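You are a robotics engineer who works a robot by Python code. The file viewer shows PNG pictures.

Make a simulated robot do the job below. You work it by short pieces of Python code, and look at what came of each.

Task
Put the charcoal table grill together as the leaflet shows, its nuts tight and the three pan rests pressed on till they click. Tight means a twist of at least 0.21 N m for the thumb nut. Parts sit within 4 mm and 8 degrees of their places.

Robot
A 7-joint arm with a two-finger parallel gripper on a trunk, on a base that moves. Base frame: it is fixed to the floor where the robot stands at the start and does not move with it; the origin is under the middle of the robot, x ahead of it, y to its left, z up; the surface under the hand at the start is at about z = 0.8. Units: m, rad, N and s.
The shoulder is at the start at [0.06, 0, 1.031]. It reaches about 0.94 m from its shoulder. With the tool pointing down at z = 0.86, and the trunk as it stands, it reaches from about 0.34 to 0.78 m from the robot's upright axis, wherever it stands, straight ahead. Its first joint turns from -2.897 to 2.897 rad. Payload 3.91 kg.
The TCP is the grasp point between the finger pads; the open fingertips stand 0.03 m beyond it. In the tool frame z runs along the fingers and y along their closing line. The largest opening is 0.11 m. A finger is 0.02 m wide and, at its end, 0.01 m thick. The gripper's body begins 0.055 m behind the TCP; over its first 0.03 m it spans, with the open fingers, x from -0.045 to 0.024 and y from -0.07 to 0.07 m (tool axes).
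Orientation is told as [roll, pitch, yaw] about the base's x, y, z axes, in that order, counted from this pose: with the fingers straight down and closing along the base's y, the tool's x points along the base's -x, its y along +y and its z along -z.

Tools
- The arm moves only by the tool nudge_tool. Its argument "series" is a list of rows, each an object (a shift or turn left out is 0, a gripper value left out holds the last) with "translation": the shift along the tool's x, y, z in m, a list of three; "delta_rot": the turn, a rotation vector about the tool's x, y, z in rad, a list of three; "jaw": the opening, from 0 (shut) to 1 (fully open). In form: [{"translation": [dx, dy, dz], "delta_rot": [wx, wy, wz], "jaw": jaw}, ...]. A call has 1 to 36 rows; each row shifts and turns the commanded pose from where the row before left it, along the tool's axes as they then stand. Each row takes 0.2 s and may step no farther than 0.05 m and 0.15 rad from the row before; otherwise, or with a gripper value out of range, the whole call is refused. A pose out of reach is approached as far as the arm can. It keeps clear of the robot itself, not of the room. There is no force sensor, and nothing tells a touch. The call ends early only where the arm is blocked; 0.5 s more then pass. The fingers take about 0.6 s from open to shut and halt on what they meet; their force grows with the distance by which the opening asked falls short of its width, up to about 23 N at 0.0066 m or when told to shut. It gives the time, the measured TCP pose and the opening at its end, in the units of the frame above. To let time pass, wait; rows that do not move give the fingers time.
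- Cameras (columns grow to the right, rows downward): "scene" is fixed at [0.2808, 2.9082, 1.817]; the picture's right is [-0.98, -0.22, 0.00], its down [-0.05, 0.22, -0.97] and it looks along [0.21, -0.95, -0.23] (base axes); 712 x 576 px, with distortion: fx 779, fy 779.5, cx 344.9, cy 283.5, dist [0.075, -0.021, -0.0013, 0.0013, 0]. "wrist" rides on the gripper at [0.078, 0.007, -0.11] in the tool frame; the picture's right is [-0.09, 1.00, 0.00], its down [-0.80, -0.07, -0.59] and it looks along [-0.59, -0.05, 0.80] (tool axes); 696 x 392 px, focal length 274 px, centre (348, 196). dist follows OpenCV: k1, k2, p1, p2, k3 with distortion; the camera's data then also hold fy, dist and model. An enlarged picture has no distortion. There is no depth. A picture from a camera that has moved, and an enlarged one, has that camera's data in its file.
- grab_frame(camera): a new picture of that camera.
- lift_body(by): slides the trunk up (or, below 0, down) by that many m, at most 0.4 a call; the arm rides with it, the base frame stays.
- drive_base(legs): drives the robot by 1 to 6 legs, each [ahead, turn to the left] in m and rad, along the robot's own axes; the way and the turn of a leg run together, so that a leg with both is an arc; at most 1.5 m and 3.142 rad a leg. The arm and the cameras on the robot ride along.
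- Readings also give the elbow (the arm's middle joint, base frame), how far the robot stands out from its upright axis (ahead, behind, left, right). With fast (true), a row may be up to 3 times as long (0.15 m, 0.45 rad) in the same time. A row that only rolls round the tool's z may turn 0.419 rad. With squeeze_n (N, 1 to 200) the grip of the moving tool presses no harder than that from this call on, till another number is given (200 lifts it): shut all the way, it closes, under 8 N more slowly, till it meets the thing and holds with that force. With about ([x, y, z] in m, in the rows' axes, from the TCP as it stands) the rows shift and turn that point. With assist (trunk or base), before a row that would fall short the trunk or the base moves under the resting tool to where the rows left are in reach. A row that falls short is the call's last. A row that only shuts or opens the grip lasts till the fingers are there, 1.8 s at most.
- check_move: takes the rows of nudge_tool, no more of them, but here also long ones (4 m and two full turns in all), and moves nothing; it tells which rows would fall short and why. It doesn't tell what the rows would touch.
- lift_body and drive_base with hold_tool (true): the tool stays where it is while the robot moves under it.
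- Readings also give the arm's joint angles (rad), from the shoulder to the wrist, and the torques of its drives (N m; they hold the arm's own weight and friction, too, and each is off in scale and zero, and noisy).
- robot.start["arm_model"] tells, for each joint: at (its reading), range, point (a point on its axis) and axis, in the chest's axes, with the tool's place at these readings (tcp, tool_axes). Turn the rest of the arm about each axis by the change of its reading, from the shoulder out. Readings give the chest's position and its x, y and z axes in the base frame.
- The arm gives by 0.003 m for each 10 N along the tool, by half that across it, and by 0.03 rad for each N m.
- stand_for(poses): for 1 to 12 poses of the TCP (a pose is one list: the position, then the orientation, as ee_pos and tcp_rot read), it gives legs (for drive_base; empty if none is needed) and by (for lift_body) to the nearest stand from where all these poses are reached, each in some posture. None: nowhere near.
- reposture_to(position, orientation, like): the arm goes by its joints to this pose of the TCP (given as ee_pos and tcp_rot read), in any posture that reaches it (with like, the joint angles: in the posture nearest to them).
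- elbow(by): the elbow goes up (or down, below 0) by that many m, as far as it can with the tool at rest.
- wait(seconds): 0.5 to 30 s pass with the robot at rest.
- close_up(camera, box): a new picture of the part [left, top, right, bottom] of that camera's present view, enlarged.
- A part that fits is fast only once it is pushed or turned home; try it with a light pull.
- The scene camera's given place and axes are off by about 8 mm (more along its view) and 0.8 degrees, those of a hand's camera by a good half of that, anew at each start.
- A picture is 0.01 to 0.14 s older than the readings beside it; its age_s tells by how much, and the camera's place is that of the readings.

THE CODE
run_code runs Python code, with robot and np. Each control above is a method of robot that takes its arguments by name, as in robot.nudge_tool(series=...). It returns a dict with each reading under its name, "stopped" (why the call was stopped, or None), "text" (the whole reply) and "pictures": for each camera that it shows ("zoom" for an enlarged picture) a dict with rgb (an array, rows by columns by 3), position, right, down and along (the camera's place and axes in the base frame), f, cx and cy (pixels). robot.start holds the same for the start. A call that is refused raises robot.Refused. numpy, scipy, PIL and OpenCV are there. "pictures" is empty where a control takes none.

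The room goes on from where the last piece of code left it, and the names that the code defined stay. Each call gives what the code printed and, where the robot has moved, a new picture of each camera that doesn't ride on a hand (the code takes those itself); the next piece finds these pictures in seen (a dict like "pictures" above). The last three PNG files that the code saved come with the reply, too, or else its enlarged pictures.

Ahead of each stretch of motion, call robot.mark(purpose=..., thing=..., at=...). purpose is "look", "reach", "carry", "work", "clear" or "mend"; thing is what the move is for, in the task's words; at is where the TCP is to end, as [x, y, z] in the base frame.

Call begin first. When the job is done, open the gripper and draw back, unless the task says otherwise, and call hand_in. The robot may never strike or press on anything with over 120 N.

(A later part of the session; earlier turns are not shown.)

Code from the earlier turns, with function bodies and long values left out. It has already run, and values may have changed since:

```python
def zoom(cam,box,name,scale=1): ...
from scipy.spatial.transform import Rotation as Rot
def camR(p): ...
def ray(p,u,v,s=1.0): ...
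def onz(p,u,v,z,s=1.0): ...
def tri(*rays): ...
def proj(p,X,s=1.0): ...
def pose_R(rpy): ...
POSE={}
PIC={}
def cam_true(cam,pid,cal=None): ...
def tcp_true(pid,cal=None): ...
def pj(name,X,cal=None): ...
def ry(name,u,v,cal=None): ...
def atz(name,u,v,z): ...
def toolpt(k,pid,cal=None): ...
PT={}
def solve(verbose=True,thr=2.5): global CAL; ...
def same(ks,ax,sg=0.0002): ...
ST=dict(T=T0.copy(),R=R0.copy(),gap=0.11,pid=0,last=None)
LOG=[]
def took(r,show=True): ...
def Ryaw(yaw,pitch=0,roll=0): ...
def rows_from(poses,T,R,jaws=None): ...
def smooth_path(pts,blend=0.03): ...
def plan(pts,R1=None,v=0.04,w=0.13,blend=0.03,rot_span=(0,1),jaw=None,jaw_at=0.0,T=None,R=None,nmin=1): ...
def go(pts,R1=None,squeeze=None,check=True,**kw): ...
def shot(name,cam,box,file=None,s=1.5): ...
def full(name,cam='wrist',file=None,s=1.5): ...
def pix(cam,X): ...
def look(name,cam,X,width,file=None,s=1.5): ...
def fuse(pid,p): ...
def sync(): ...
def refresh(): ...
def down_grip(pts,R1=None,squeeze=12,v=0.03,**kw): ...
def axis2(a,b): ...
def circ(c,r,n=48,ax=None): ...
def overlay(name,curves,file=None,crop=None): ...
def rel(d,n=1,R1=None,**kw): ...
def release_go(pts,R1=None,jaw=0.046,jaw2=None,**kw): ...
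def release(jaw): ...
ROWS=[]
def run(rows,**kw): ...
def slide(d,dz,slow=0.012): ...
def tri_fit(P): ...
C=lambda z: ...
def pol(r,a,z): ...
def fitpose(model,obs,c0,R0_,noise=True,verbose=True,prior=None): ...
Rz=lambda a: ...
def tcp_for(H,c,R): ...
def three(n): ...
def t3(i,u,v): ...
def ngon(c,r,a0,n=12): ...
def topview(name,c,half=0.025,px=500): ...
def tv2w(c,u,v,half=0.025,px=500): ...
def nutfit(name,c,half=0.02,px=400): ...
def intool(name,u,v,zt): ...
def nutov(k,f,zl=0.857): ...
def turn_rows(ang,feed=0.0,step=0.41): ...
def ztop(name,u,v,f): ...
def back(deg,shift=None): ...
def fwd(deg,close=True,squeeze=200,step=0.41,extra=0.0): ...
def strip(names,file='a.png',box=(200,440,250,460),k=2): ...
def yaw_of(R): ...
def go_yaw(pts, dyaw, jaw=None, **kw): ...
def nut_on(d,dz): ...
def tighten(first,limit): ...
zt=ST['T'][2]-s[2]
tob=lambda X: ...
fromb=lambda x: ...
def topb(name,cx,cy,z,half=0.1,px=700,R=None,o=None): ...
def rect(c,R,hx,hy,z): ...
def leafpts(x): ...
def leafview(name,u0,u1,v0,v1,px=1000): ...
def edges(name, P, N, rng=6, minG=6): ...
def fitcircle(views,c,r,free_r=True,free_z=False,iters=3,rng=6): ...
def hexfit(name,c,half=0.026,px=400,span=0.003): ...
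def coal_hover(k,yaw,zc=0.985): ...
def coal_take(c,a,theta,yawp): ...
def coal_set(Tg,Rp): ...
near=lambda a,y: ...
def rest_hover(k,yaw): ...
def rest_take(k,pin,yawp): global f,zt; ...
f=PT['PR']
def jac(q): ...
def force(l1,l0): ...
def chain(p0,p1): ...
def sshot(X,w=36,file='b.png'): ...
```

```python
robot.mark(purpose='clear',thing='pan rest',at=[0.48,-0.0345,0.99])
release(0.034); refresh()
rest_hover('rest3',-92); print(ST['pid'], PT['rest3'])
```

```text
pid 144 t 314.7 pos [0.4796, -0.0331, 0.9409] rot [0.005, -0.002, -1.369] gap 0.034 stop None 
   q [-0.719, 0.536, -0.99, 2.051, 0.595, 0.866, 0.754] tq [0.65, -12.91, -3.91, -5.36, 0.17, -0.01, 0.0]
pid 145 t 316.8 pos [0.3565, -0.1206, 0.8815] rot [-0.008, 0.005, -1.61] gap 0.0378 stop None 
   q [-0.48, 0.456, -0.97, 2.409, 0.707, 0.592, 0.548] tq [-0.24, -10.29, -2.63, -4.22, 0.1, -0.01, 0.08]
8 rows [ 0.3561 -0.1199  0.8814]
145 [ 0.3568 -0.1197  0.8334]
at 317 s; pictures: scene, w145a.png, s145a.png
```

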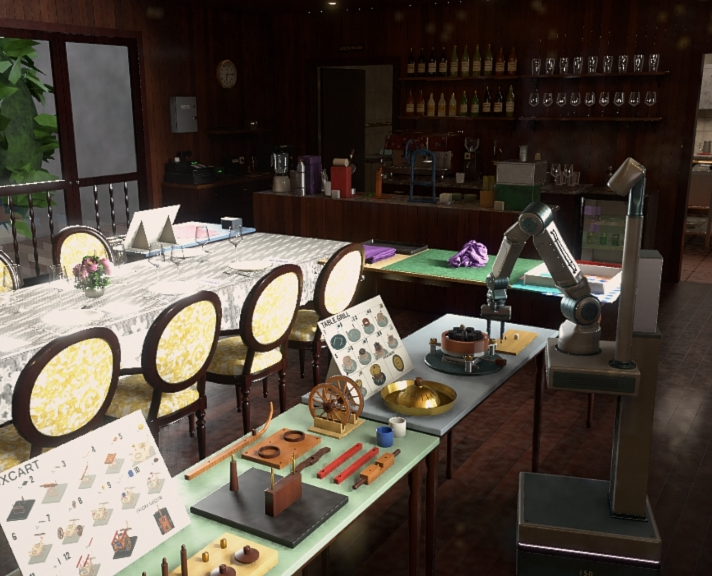

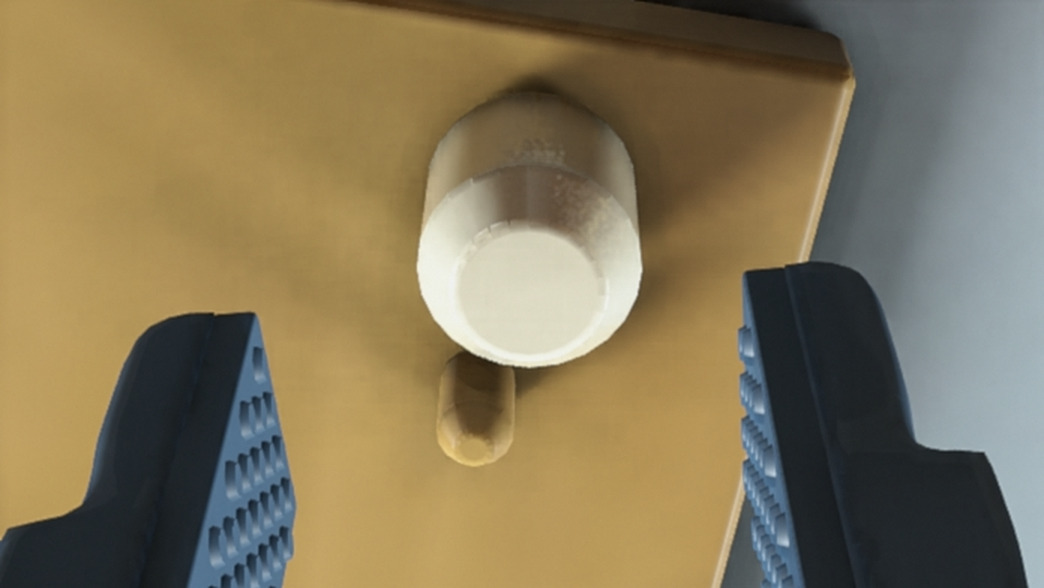

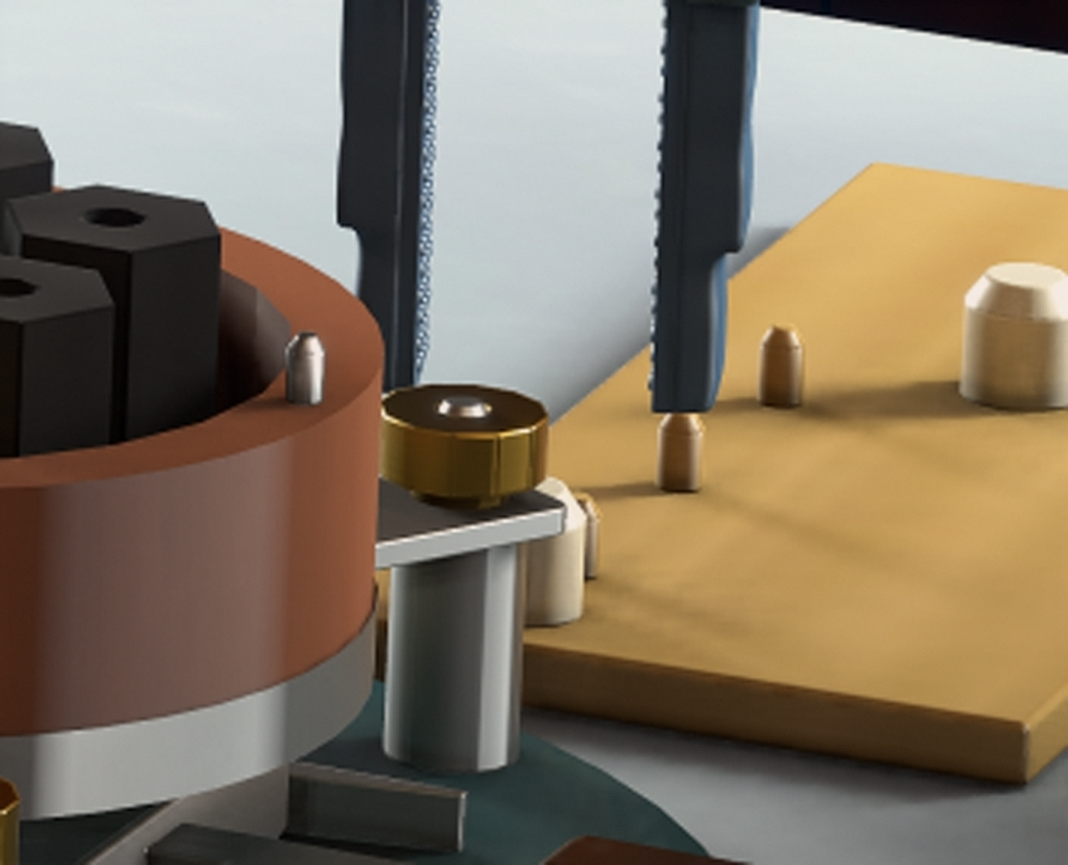

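```python
s=atz('w145a',531,292,0.8333); print(s); PT['rest3']=np.array([s[0],s[1],0.8333])
rest_take('rest3','PN',-22); print(ST['pid'])
```

```text
[ 0.3575 -0.1198  0.8333]
pid 146 t 318.5 pos [0.3578, -0.1202, 0.8469] rot [0.003, -0.003, -1.61] gap 0.0196 stop None 
   q [-0.349, 0.524, -0.817, 2.419, 0.857, 0.499, 0.421] tq [0.54, -11.75, -2.8, -3.48, 0.01, 0.12, 0.06]
[ 0.3583 -0.1202  0.8471]
pid 147 t 321.6 pos [0.3892, 0.0713, 0.9593] rot [0.003, 0.006, -0.385] gap 0.0196 stop None 
   q [-1.094, 0.215, -0.967, 2.293, 0.267, 0.747, 0.323] tq [0.31, -7.95, -1.52, -6.41, 0.01, 0.14, 0.09]
13 rows [0.3895 0.0716 0.9591]
147
at 322 s; pictures: scene, c.png, a.png, b.png
```

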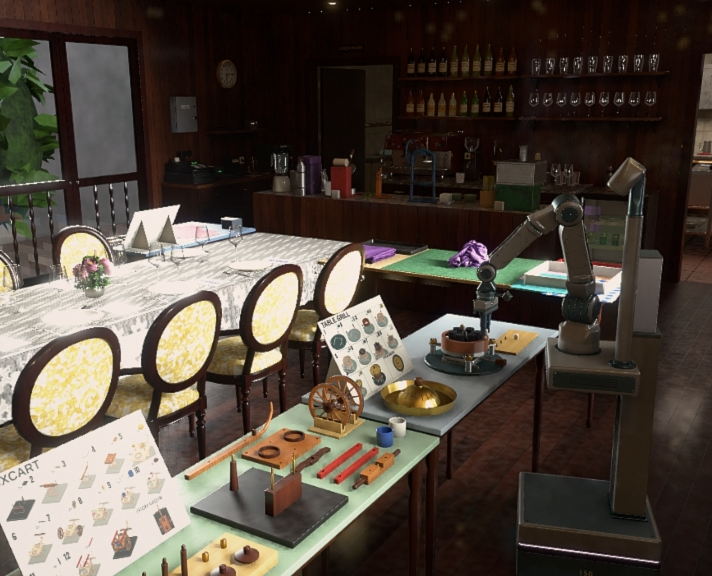

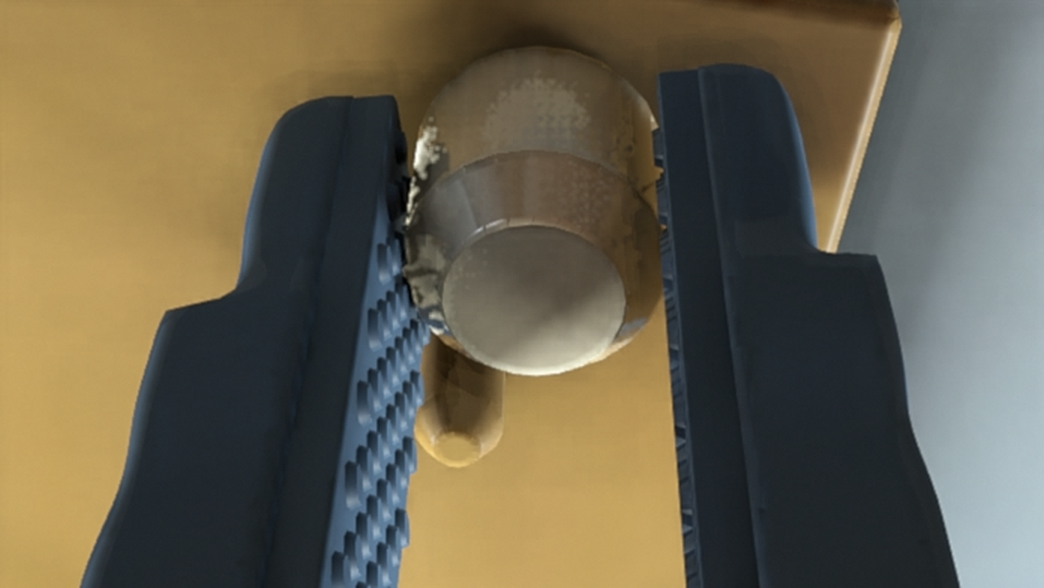

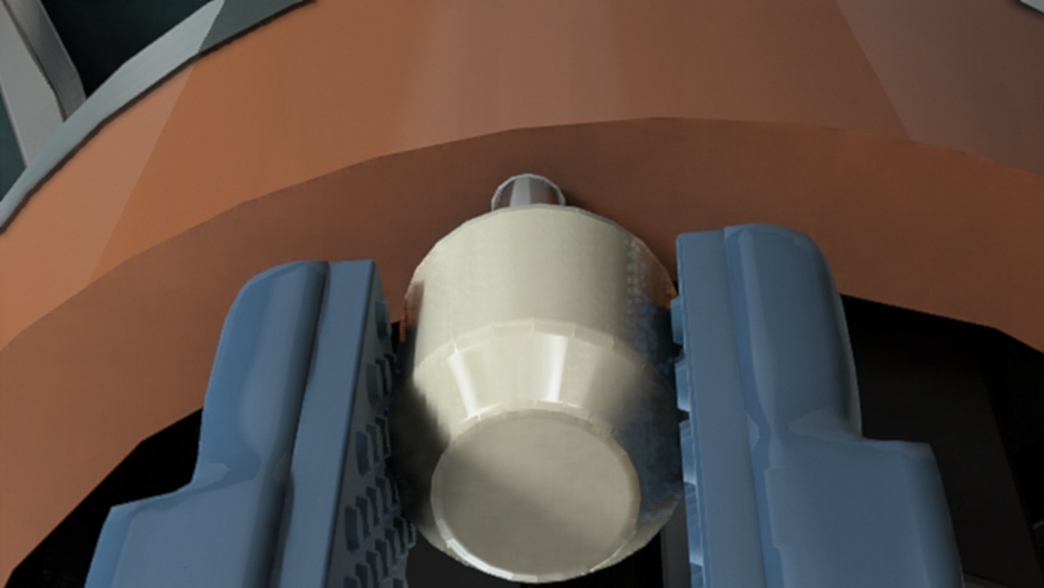

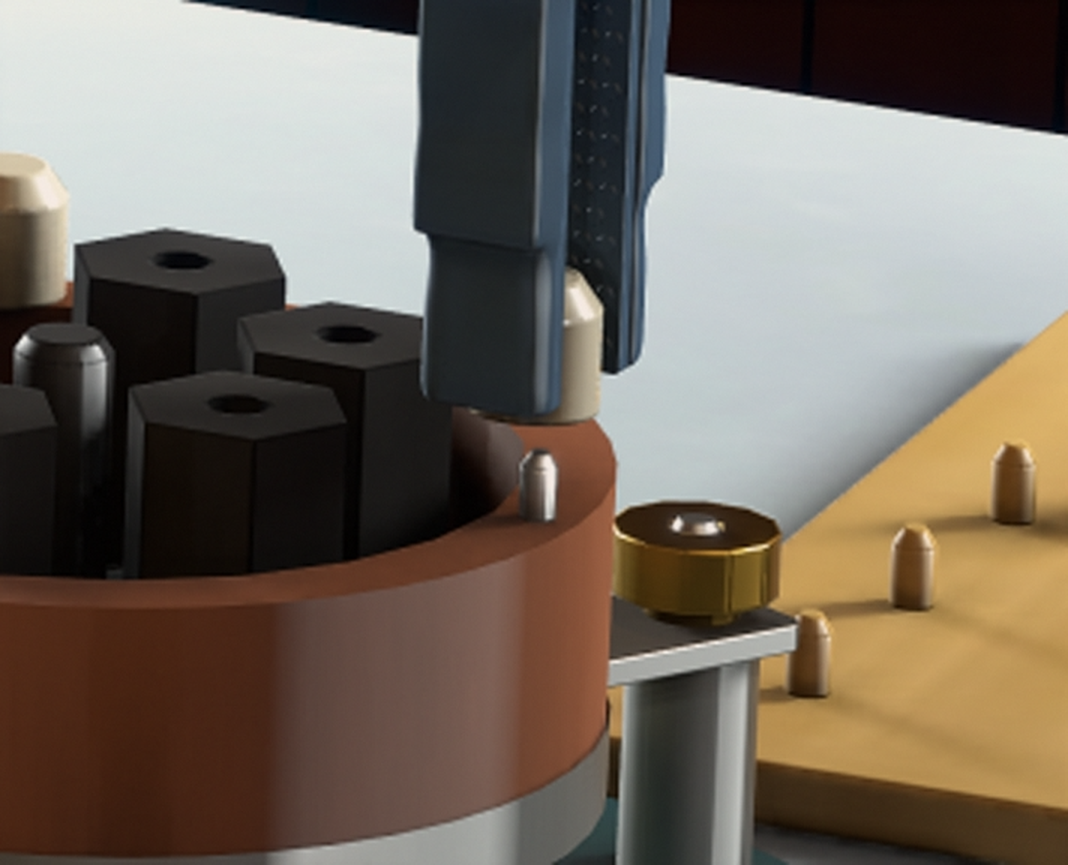

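```python
def pinbase(nm,uL,uR,vS,uT,vT):
    o,R=cam_true('wrist',PIC[nm][2])
    e1=atz(nm,uL,vS,0.9066); e2=atz(nm,uR,vS,0.9066); e3=atz(nm,uT,vT,0.9066)
    d=(o-e3)[:2]; d/=np.linalg.norm(d); print(e1,e2,np.linalg.norm(e1-e2)); return e3[:2]-d*0.0030
pb=pinbase('w147a',491,566,208,529,174); print('pin',pb,PT['PN'])
it=intool('w147a',535,495,zt); print(it,zt,intool('w146a',534,300,zt)); rt=ST['T']+ST['R']@it; rb=ST['T']+ST['R']@(it+[0,0,0.0226]); print('rest top',rt,'bottom',rb, 'pin-rest',pb-rb[:2])
e=atz('w147a',538,204,rb[2]); o,_=cam_true('wrist',147); d=(o-e)[:2]; d/=np.linalg.norm(d); print('bottom by edge',e[:2]-0.0102*d)
print(ztop('s147a',599,400,f),ztop('s147a',539,452,f),ztop('s147a',538,515,f))
def chain2(p0):
    T,R=POSE[p0]['T'].copy(),POSE[p0]['R'].copy(); out=[]
    for pid,rows in ROWS:
        if p0<pid:
            for row in rows:
                t=np.array(row.get('translation',[0,0,0]));w=Rot.from_rotvec(row.get('delta_rot',[0,0,0])).as_matrix()
                T=T+R@t;R=R@w
            out.append((pid,np.round((POSE[pid]['T']-T)*1000,1),np.round(Rot.from_matrix(POSE[pid]['R']@R.T).as_rotvec()*1000,0)))
    return out
for o_ in chain2(130): print(o_)
```

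```text
[0.3862 0.0686 0.9066] [0.389  0.074  0.9066] 0.006031203410613608
pin [0.3876 0.0713] [0.3877 0.0708 0.9172]
[-0.0002 -0.0002  0.0138] 0.013753777447626736 [-0.0002 -0.0002  0.0138]
rest top [0.3895 0.0714 0.9454] bottom [0.3894 0.0715 0.9228] pin-rest [-0.0018 -0.0002]
bottom by edge [0.3895 0.0711]
[0.3787 0.0705 0.9264] [0.3877 0.0708 0.9173] [0.3874 0.0708 0.9068]
(131, array([-0.1, -0. ,  0. ]), array([ 0., -0., -0.]))
(132, array([ 0.3, -0.3, -2.2]), array([ 4.,  0., -8.]))
(133, array([-0.6, -0.6, -1. ]), array([-2., -3., -3.]))
(134, array([-0.4, -0.6, -0.9]), array([-1., -4., -4.]))
(135, array([ 0.4,  0.5, -1.1]), array([-0., -5., -3.]))
(136, array([ 0.1,  0.2, -1.2]), array([-0., -5., -3.]))
(137, array([-0.4, -2.3, -0.6]), array([-1., -2., -3.]))
(138, array([-0.7, -0. , -1.5]), array([-1.,  1., -4.]))
(139, array([-2.3, -2.7, -0.3]), array([-1.,  2., -7.]))
(140, array([-0.9, -0.6, -0.2]), array([-1.,  3., -5.]))
(141, array([-0.4, -0.8, -0.3]), array([-2.,  4., -6.]))
(142, array([-0.6, -1.7,  3.7]), array([-3.,  1., -7.]))
(143, array([-1.1, -1.9, -1.7]), array([-4.,  4., -7.]))
(144, array([-1.1, -0.1, -0.8]), array([-2., -6.,  2.]))
(145, array([-1.2, -0.6, -1.9]), array([ 3.,  1., -3.]))
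(146, array([-0.4, -0.9, -1.1]), array([-0., -1., -2.]))
(147, array([ 1.6, -0.2, -0.5]), array([ 4.,  2., -4.]))
at 322 s; pictures: none, as the robot has not moved
```

```python
r=rel([-0.0006,0,-0.004],n=2); refresh(); print(ST['T'])
look('w%da'%ST['pid'],'wrist',f+[0,0,0.003],130,file='a.png'); sshot(f+[0,0,0.005]); print(ST['pid']); print(chain2(130)[-1])
```

```text
pid 148 t 322.4 pos [0.3879, 0.0701, 0.9553] rot [0.0, 0.005, -0.382] gap 0.0196 stop None 
   q [-1.087, 0.223, -0.96, 2.3, 0.278, 0.737, 0.312] tq [0.49, -8.27, -1.59, -5.69, 0.09, 0.0, 0.11]
[0.388  0.0705 0.9556]
148
(148, array([ 0.7, -1.3, -0.1]), array([ 3.,  3., -2.]))
at 322 s; pictures: scene, a.png, b.png
```

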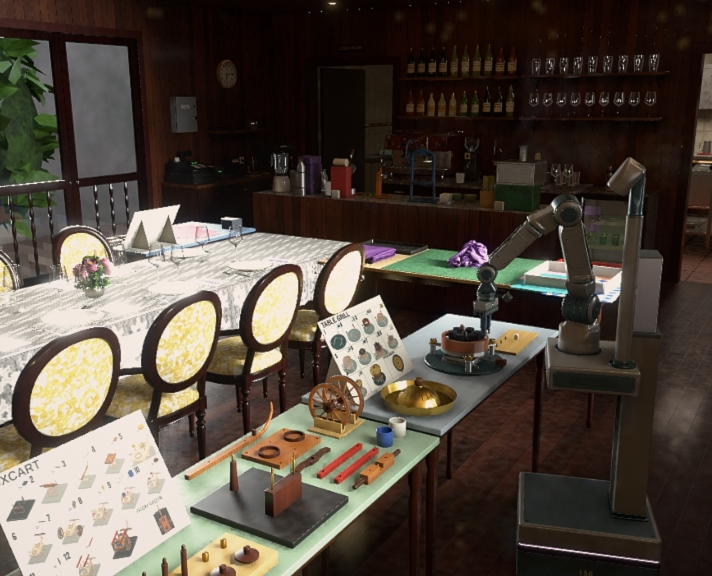

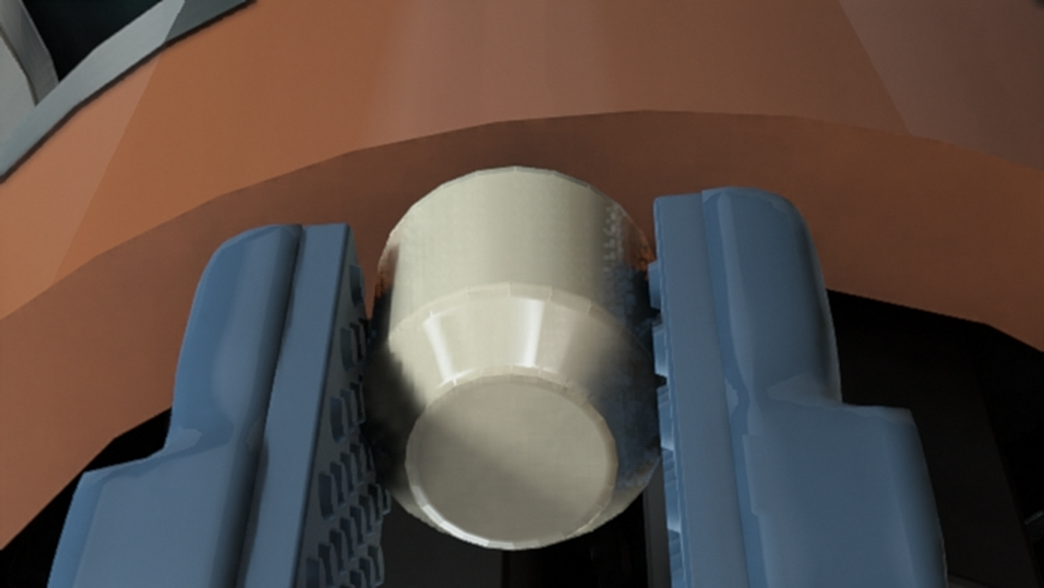

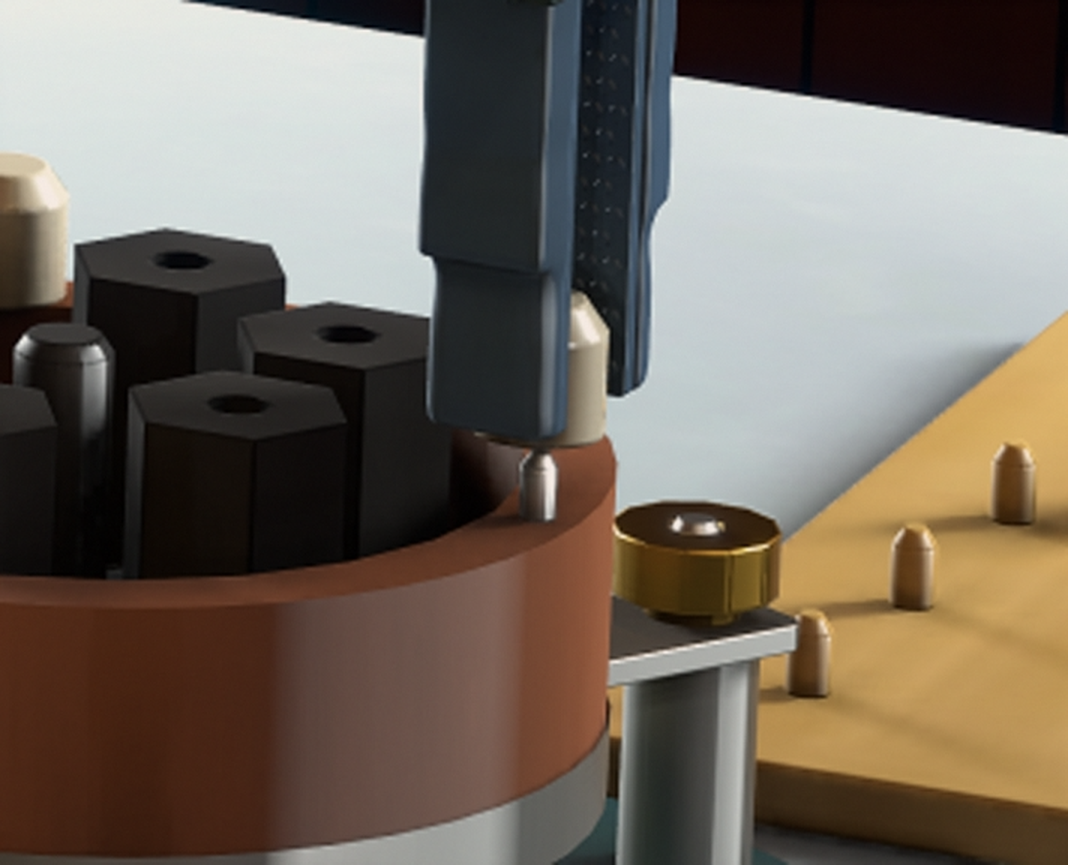

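```python
D=[]
for a,b in [((514,129),(497,121)),((659,117),(646,110)),((997,328),(987,324)),((140,442),(114,438)),((376,157),(348,152))]:
    A=atz('w147a',*a,0.9066);B=atz('w148a',*b,0.9066); D.append(A-B); print(A-B)
rb2=ST['T']+ST['R']@(it+[0,0,0.0226]); print(rb2, 'rest - pin', rb2[:2]+np.mean(D,0)[:2]-pb)
print(ztop('s148a',606,420,f),ztop('s148a',474,432,f),ztop('s148a',539,452,f))
```

```text
[0.0005 0.001  0.    ]
[0.0004 0.001  0.    ]
[0.0006 0.0013 0.    ]
[0.0004 0.0009 0.    ]
[0.0005 0.0017 0.    ]
[0.3879 0.0703 0.9192] rest - pin [0.0008 0.0002]
[0.3774 0.0705 0.9232] [0.398  0.0712 0.92  ] [0.3877 0.0708 0.9173]
at 322 s; pictures: none, as the robot has not moved
```

```python
def rest_press(dxy):
    l0=LOG[-1]; z0=ST['T'][2]
    r=rel([dxy[0],dxy[1],-0.008],n=3); refresh(); F=force(LOG[-1],l0)[0]; print(ST['T'],'F',F)
    if F[2]<-6 or z0-ST['T'][2]<0.006: raise RuntimeError('blocked?')
    l1=LOG[-1]; zs=0.9284+zt-0.0008
    robot.mark(purpose='work',thing='pan rest: press on till it clicks',at=[f[0],f[1],zs])
    r=rel([0,0,-(z0-0.008-zs)-0.0045],n=4); refresh(); print(ST['T'],'F',force(LOG[-1],l1)[0],'seat z',zs)
    look('w%da'%ST['pid'],'wrist',f+[0,0,0.012],170,file='a.png'); sshot(f+[0,0,0.005]); print(ST['pid'])
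    return l1
l1=rest_press([-0.0003,0])
```

```text
pid 149 t 323.4 pos [0.3883, 0.0716, 0.9461] rot [-0.001, 0.006, -0.386] gap 0.0196 stop None 
   q [-1.065, 0.248, -0.939, 2.311, 0.309, 0.712, 0.286] tq [-0.66, -8.89, -1.43, -5.81, 0.27, 0.03, 0.14]
[0.388  0.0716 0.9463] F [-1.1818  1.7863  2.2877]
pid 150 t 324.4 pos [0.3865, 0.0705, 0.9423] rot [0.001, 0.004, -0.386] gap 0.0196 stop None 
   q [-1.045, 0.264, -0.923, 2.316, 0.332, 0.696, 0.264] tq [-0.59, -5.76, -0.12, -2.63, 0.64, -0.13, 0.01]
[0.387  0.071  0.9417] F [  0.5282   0.7064 -14.3702] seat z 0.9413537774476267
150
at 324 s; pictures: scene, a.png, b.png
```

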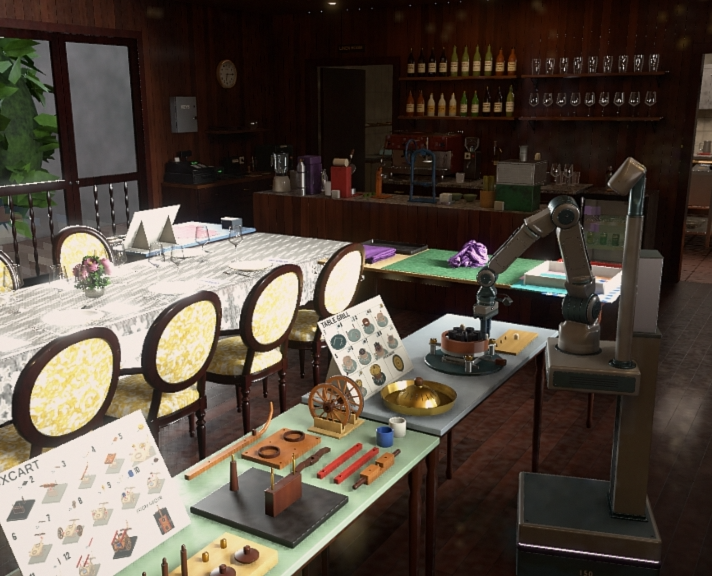

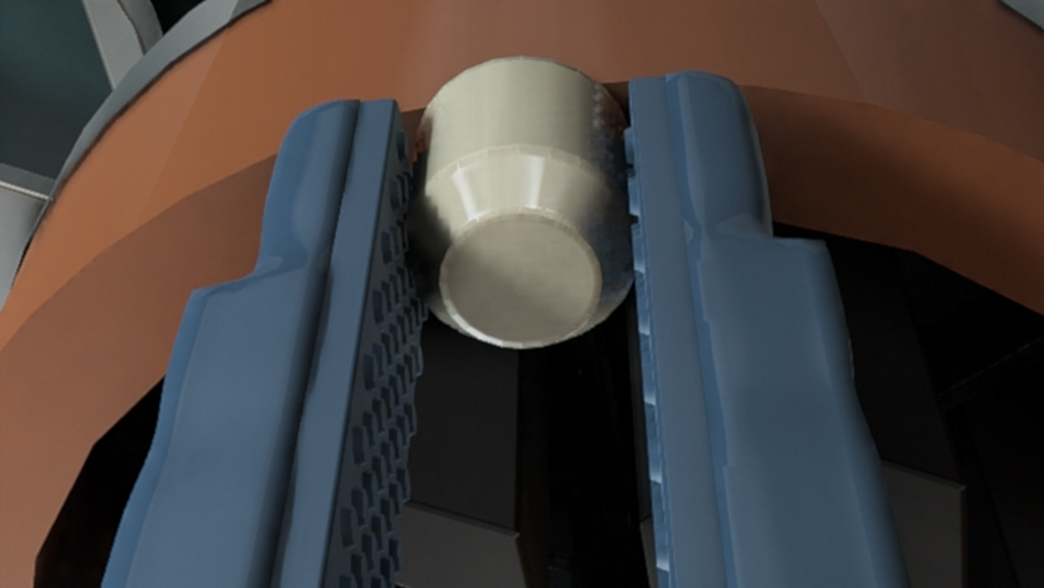

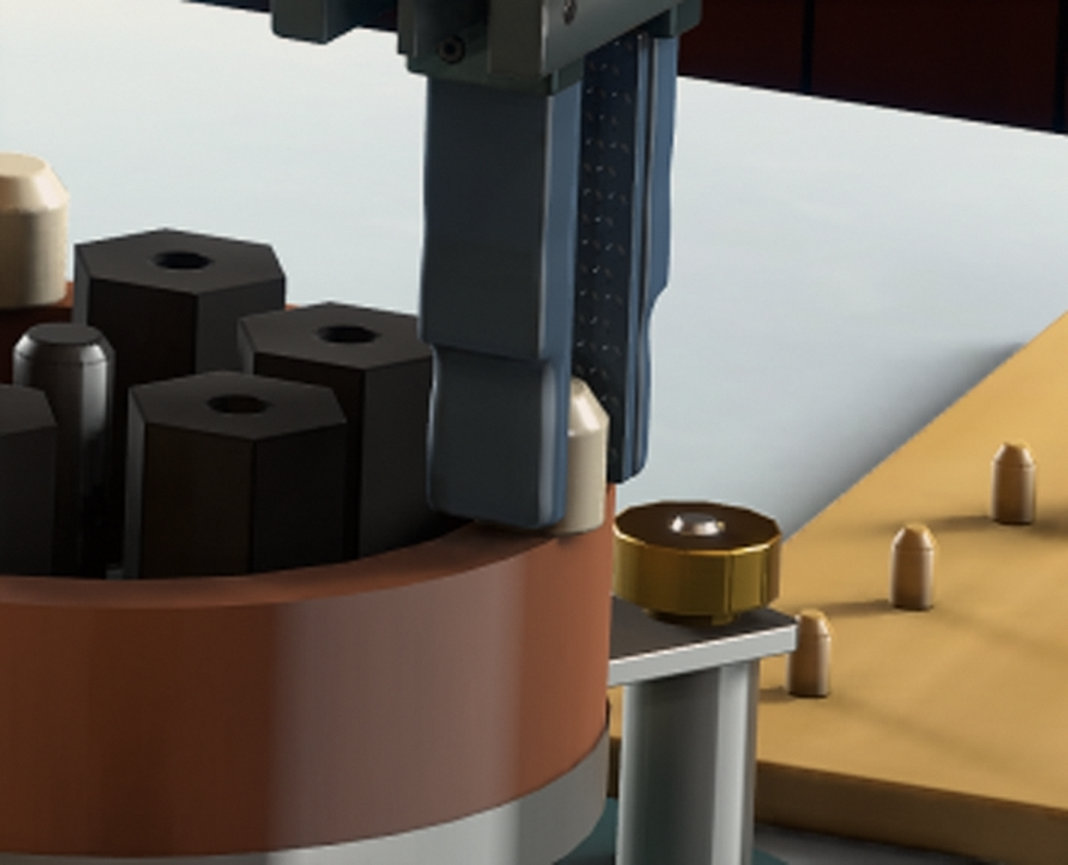

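```python
def rest_pull(l1,dz=0.0062):
    robot.mark(purpose='work',thing='pan rest: light pull to check the click',at=[float(a) for a in ST['T']])
    r=rel([0,0,dz],n=3); refresh(); print(ST['T'],'F',force(LOG[-1],l1)[0])
    sshot(f+[0,0,0.005]); print(ST['pid'],chain2(130)[-3:])
print(ztop('s150a',583,381,f)[2]-ztop('s148a',583,295,f)[2])
rest_pull(l1)
```

```text
-0.014234361512095006
pid 151 t 325.3 pos [0.3866, 0.0705, 0.9423] rot [-0.001, 0.006, -0.384] gap 0.0196 stop None 
   q [-1.049, 0.258, -0.925, 2.316, 0.325, 0.698, 0.269] tq [-1.27, -9.89, -0.67, -6.55, 0.58, 0.39, 0.05]
[0.387  0.071  0.9417] F [-1.0497  2.2073  3.7902]
151 [(149, array([ 1. , -0.1, -1.4]), array([ 2.,  4., -5.])), (150, array([-0. , -0.7,  4.8]), array([ 3.,  1., -6.])), (151, array([-0. , -0.7, -1.4]), array([ 2.,  3., -4.]))]
at 325 s; pictures: scene, b.png
```

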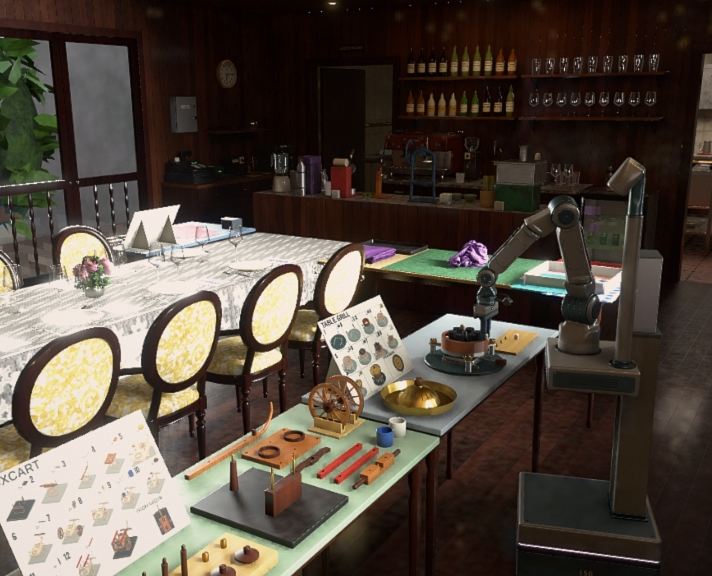

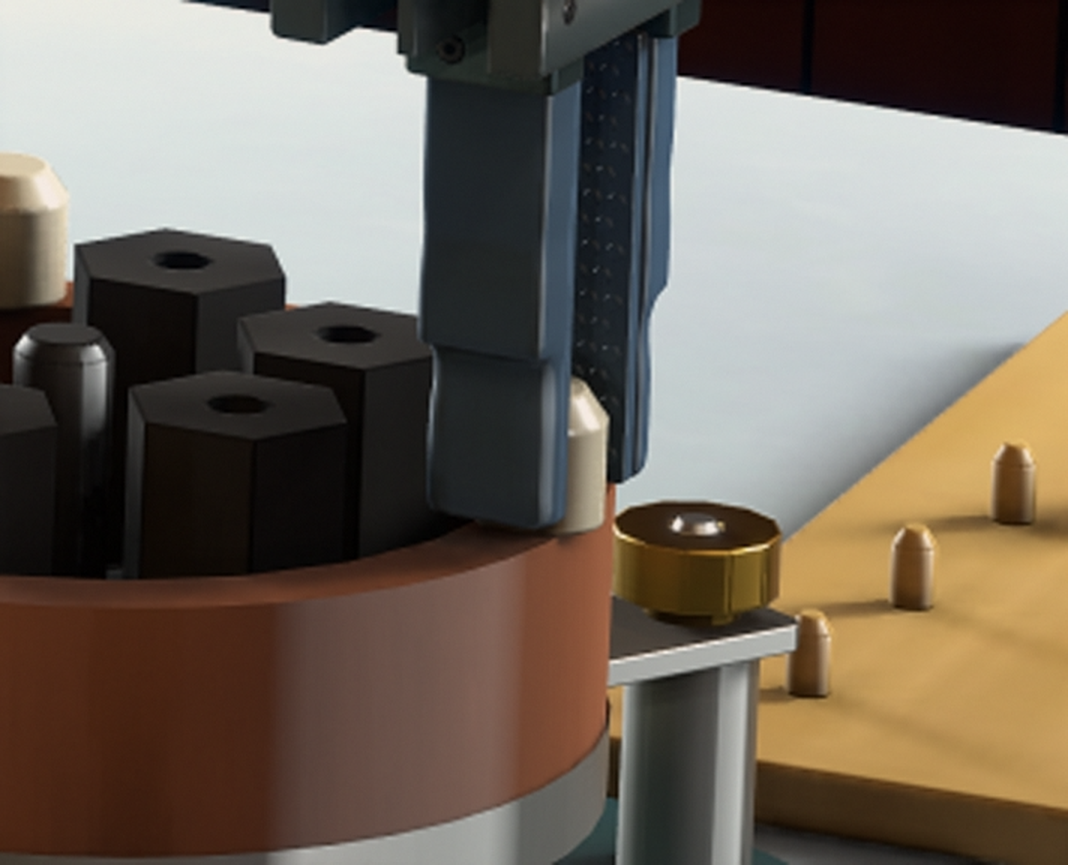

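```python
r=rel([0,0,0.0011],n=1); refresh(); print(ST['T'],'F',force(LOG[-1],l1)[0]); sshot(f+[0,0,0.005]); print(ST['pid'],chain2(130)[-1:])
```

```text
pid 152 t 325.7 pos [0.3866, 0.0705, 0.9424] rot [-0.001, 0.006, -0.384] gap 0.0196 stop None 
   q [-1.049, 0.258, -0.925, 2.318, 0.325, 0.698, 0.269] tq [-1.43, -10.89, -1.02, -6.82, 0.56, 0.43, 0.07]
[0.387  0.071  0.9418] F [-2.4245  1.98    8.0846]
152 [(152, array([-0. , -0.7, -2.4]), array([ 2.,  3., -4.]))]
at 326 s; pictures: scene, b.png
```

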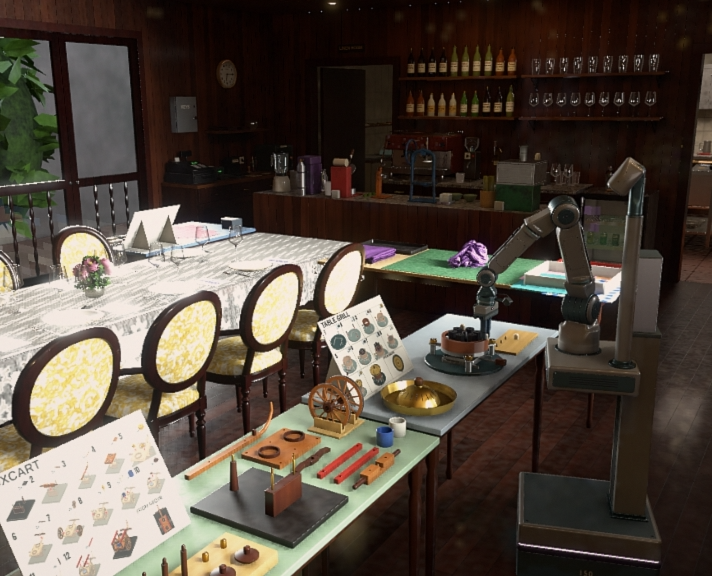

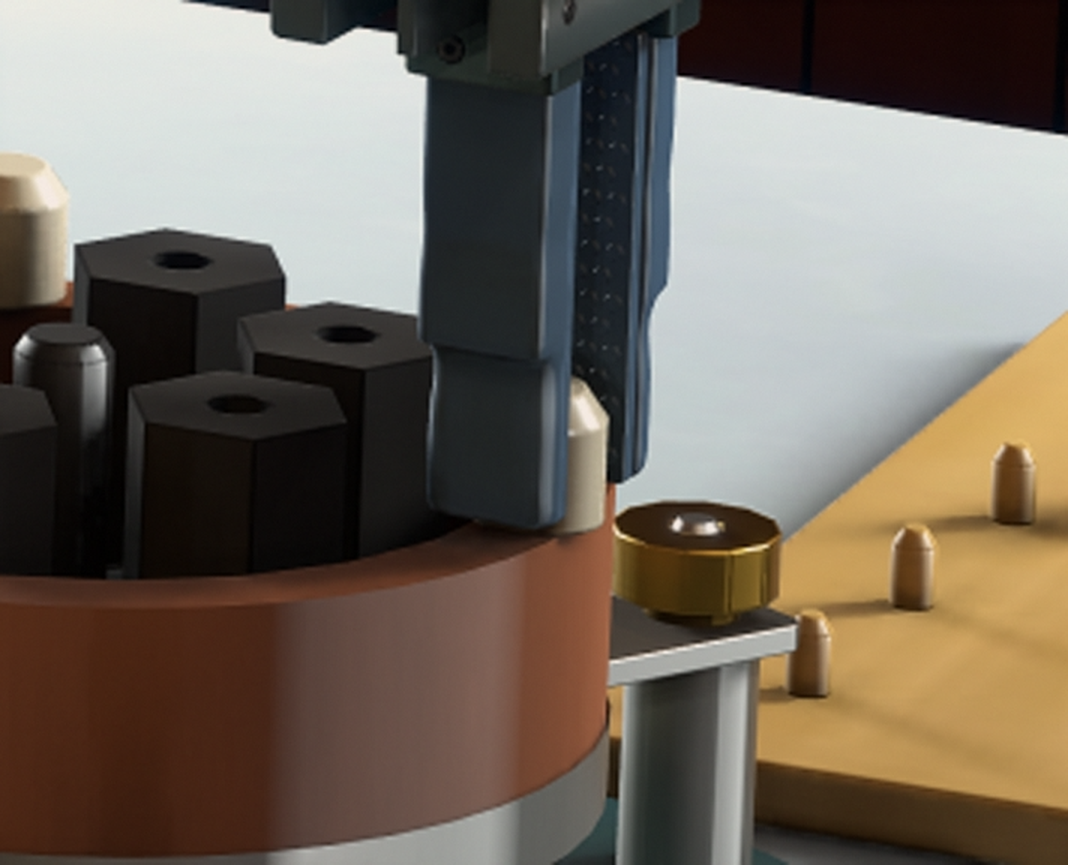

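```python
robot.mark(purpose='clear',thing='pan rest',at=[0.387,0.071,0.99])
release(0.034); refresh()
rest_hover('rest1',5); print(ST['pid'], PT['rest1'])
```

```text
pid 153 t 326.3 pos [0.3874, 0.0724, 0.9432] rot [0.0, 0.004, -0.382] gap 0.0346 stop None 
   q [-1.056, 0.253, -0.929, 2.314, 0.318, 0.703, 0.276] tq [0.8, -8.52, -1.8, -5.79, 0.18, 0.13, 0.0]
pid 154 t 329.3 pos [0.2752, -0.2604, 0.8803] rot [0.001, -0.002, 0.086] gap 0.0374 stop None 
   q [-1.424, -0.504, -2.15, 2.367, -0.761, 0.625, -0.22] tq [0.66, 12.28, 3.2, -3.82, 0.03, 0.0, 0.11]
13 rows [ 0.2754 -0.2595  0.8808]
154 [ 0.2757 -0.2601  0.8333]
at 329 s; pictures: scene, w154a.png, s154a.png
```

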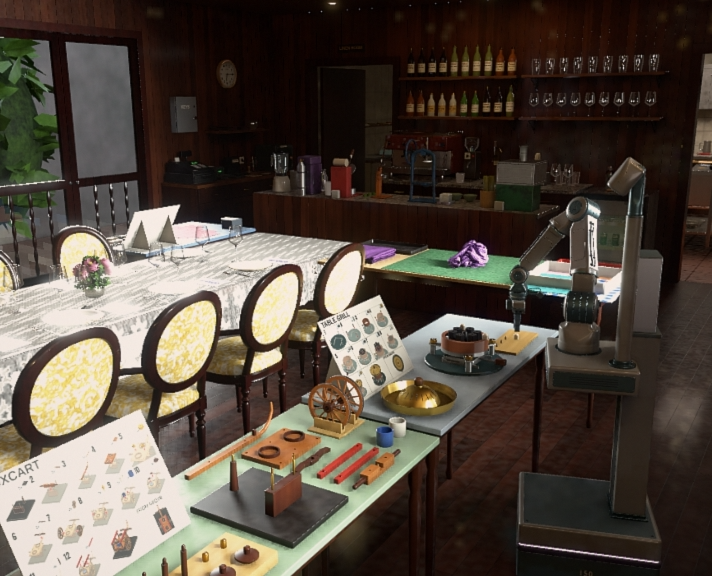

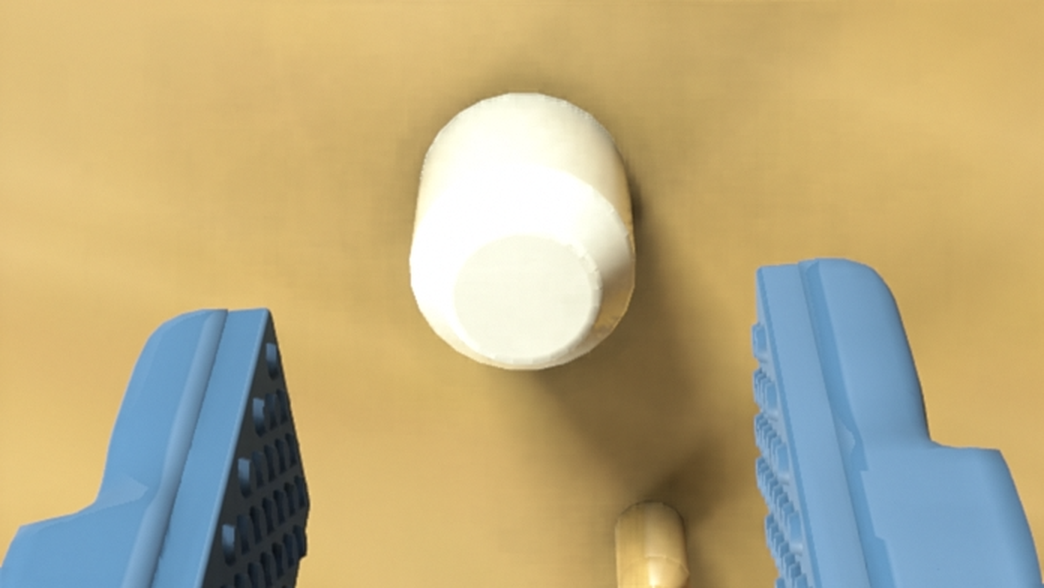

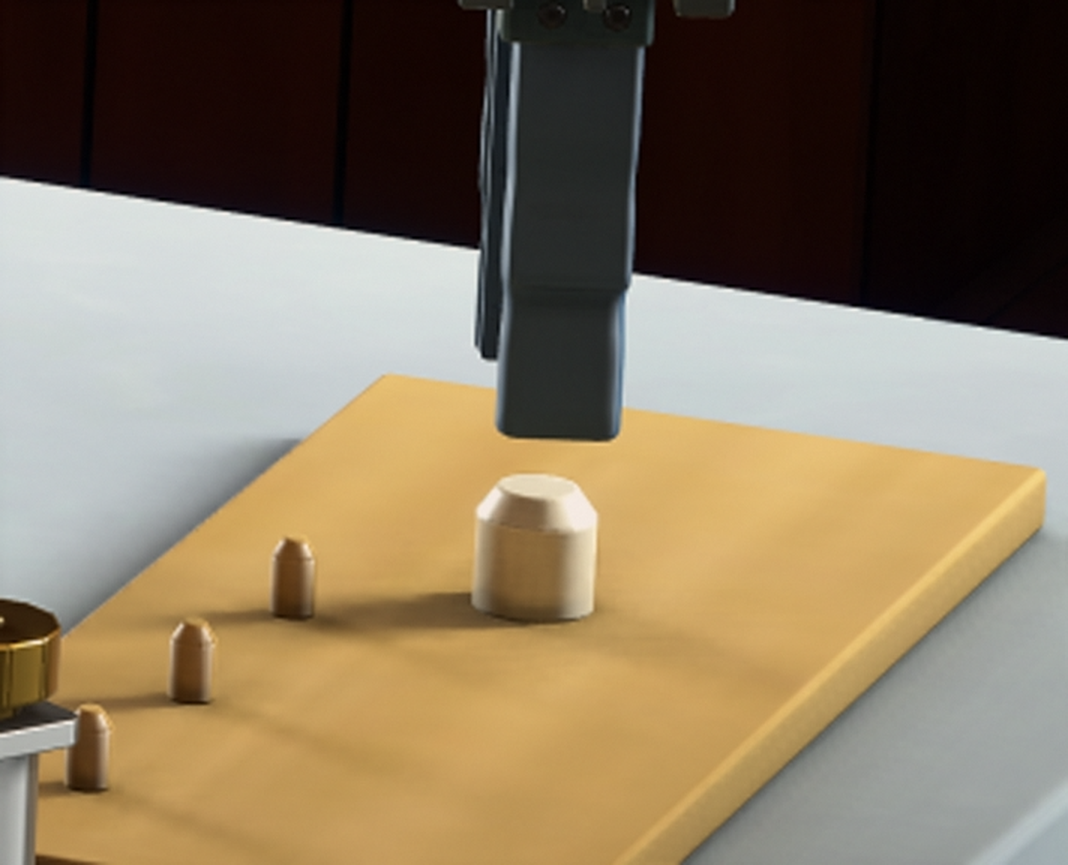

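```python
s=atz('w154a',526,301,0.8333); print(s, ztop('s154a',536,487,s)); PT['rest1']=np.array([s[0],s[1],0.8333])
rest_take('rest1','PL',40); print(ST['pid'])
```

```text
[ 0.2763 -0.2594  0.8333] [ 0.276  -0.2594  0.8334]
pid 155 t 331.0 pos [0.2752, -0.2615, 0.8479] rot [0.001, -0.001, 0.084] gap 0.0195 stop None 
   q [-1.515, -0.586, -2.251, 2.374, -0.92, 0.571, -0.082] tq [0.68, 13.2, 3.05, -3.4, 0.05, 0.07, 0.05]
[ 0.2755 -0.2611  0.8476]
pid 156 t 334.8 pos [0.5258, 0.099, 0.9585] rot [-0.006, -0.001, 0.7] gap 0.0195 stop None 
   q [-2.576, -0.688, -2.063, 1.847, -0.709, 1.049, 0.099] tq [0.51, 16.12, 4.84, -5.74, -0.03, -0.01, 0.1]
17 rows [0.5255 0.0994 0.9584]
156
at 335 s; pictures: scene, c.png, a.png, b.png
```

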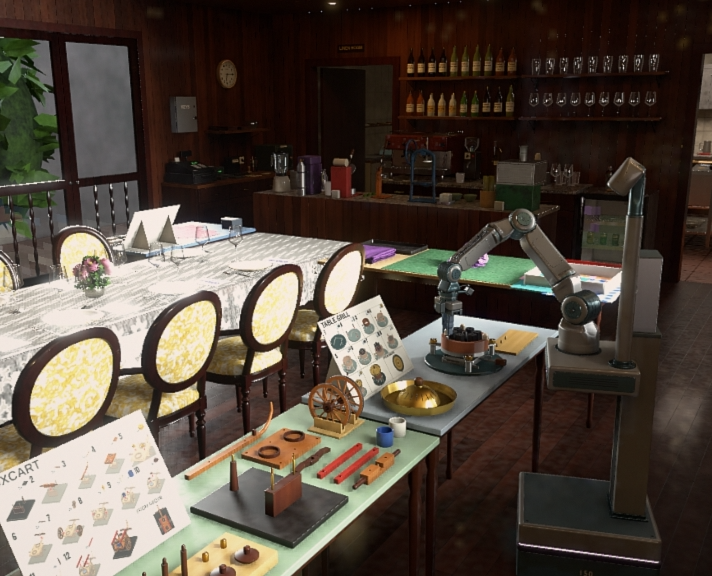

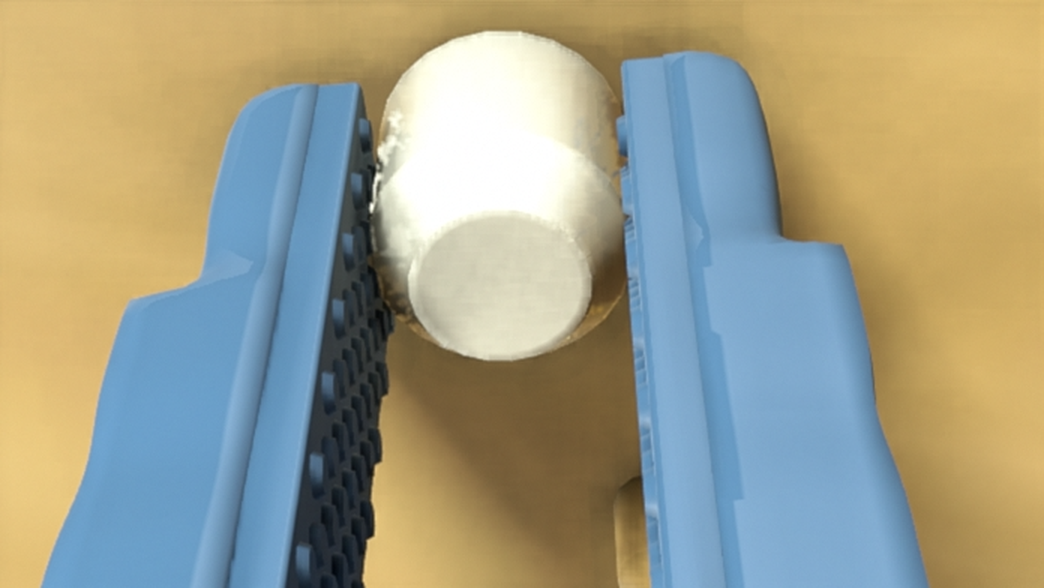

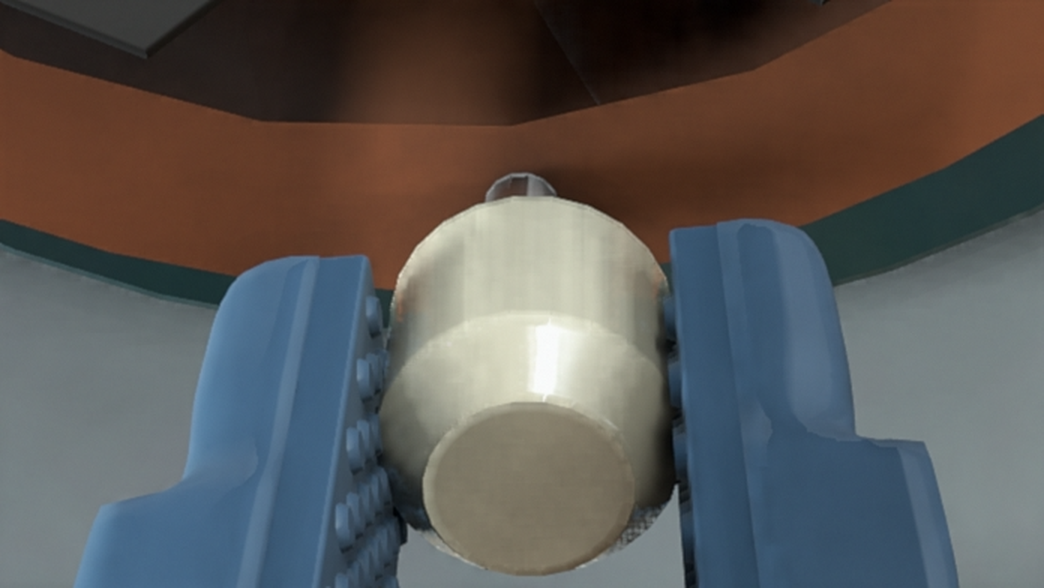

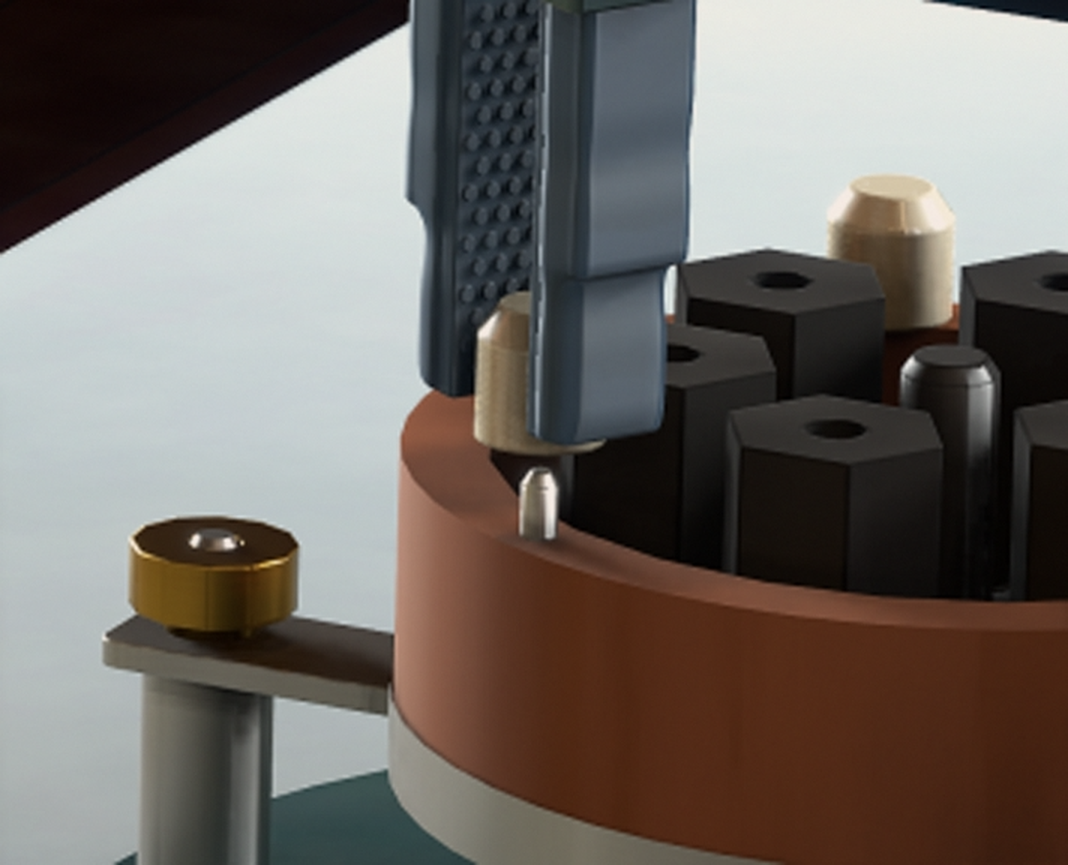

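```python
pb=pinbase('w156a',485,557,198,522,172); print('pin',pb,PT['PL'])
it=intool('w156a',529,488,zt); print(it,zt,intool('w155a',500,286,zt)); rt=ST['T']+ST['R']@it; rb=ST['T']+ST['R']@(it+[0,0,0.0226]); print('rest top',rt,'bottom',rb, 'pin-rest',pb-rb[:2])
e=atz('w156a',533,195,rb[2]); o,_=cam_true('wrist',156); d=(o-e)[:2]; d/=np.linalg.norm(d); print('bottom by edge',e[:2]-0.0102*d)
print(ztop('s156a',475,430,f),ztop('s156a',606,438,f),ztop('s156a',539,469,f),ztop('s156a',538,533,f))
print(ztop('s156a',893,186,PT['PR']))
for o_ in chain2(130)[-6:]: print(o_)
```

```text
[0.5262 0.0947 0.9066] [0.523  0.0994 0.9066] 0.005695424518907713
pin [0.5252 0.0975] [0.5254 0.0976 0.9171]
[-0.0001 -0.0001  0.0143] 0.01428623330968215 [-0.0002 -0.0001  0.0143]
rest top [0.5257 0.0994 0.9441] bottom [0.5257 0.0993 0.9215] pin-rest [-0.0005 -0.0018]
bottom by edge [0.5261 0.0991]
[0.5358 0.0986 0.9233] [0.5152 0.0968 0.9228] [0.5256 0.0977 0.9172] [0.5254 0.0977 0.9066]
[ 0.4801 -0.0349  0.9283]
(151, array([-0. , -0.7, -1.4]), array([ 2.,  3., -4.]))
(152, array([-0. , -0.7, -2.4]), array([ 2.,  3., -4.]))
(153, array([ 0.6,  0.7, -0.6]), array([ 2.,  2., -2.]))
(154, array([-0.4,  1.7, -2.3]), array([ 4.,  1., -3.]))
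(155, array([-1.4,  0.1, -0.9]), array([ 6.,  0., -5.]))
(156, array([ 0.6, -0.2,  0.8]), array([ 3., -3., -5.]))
at 335 s; pictures: none, as the robot has not moved
```

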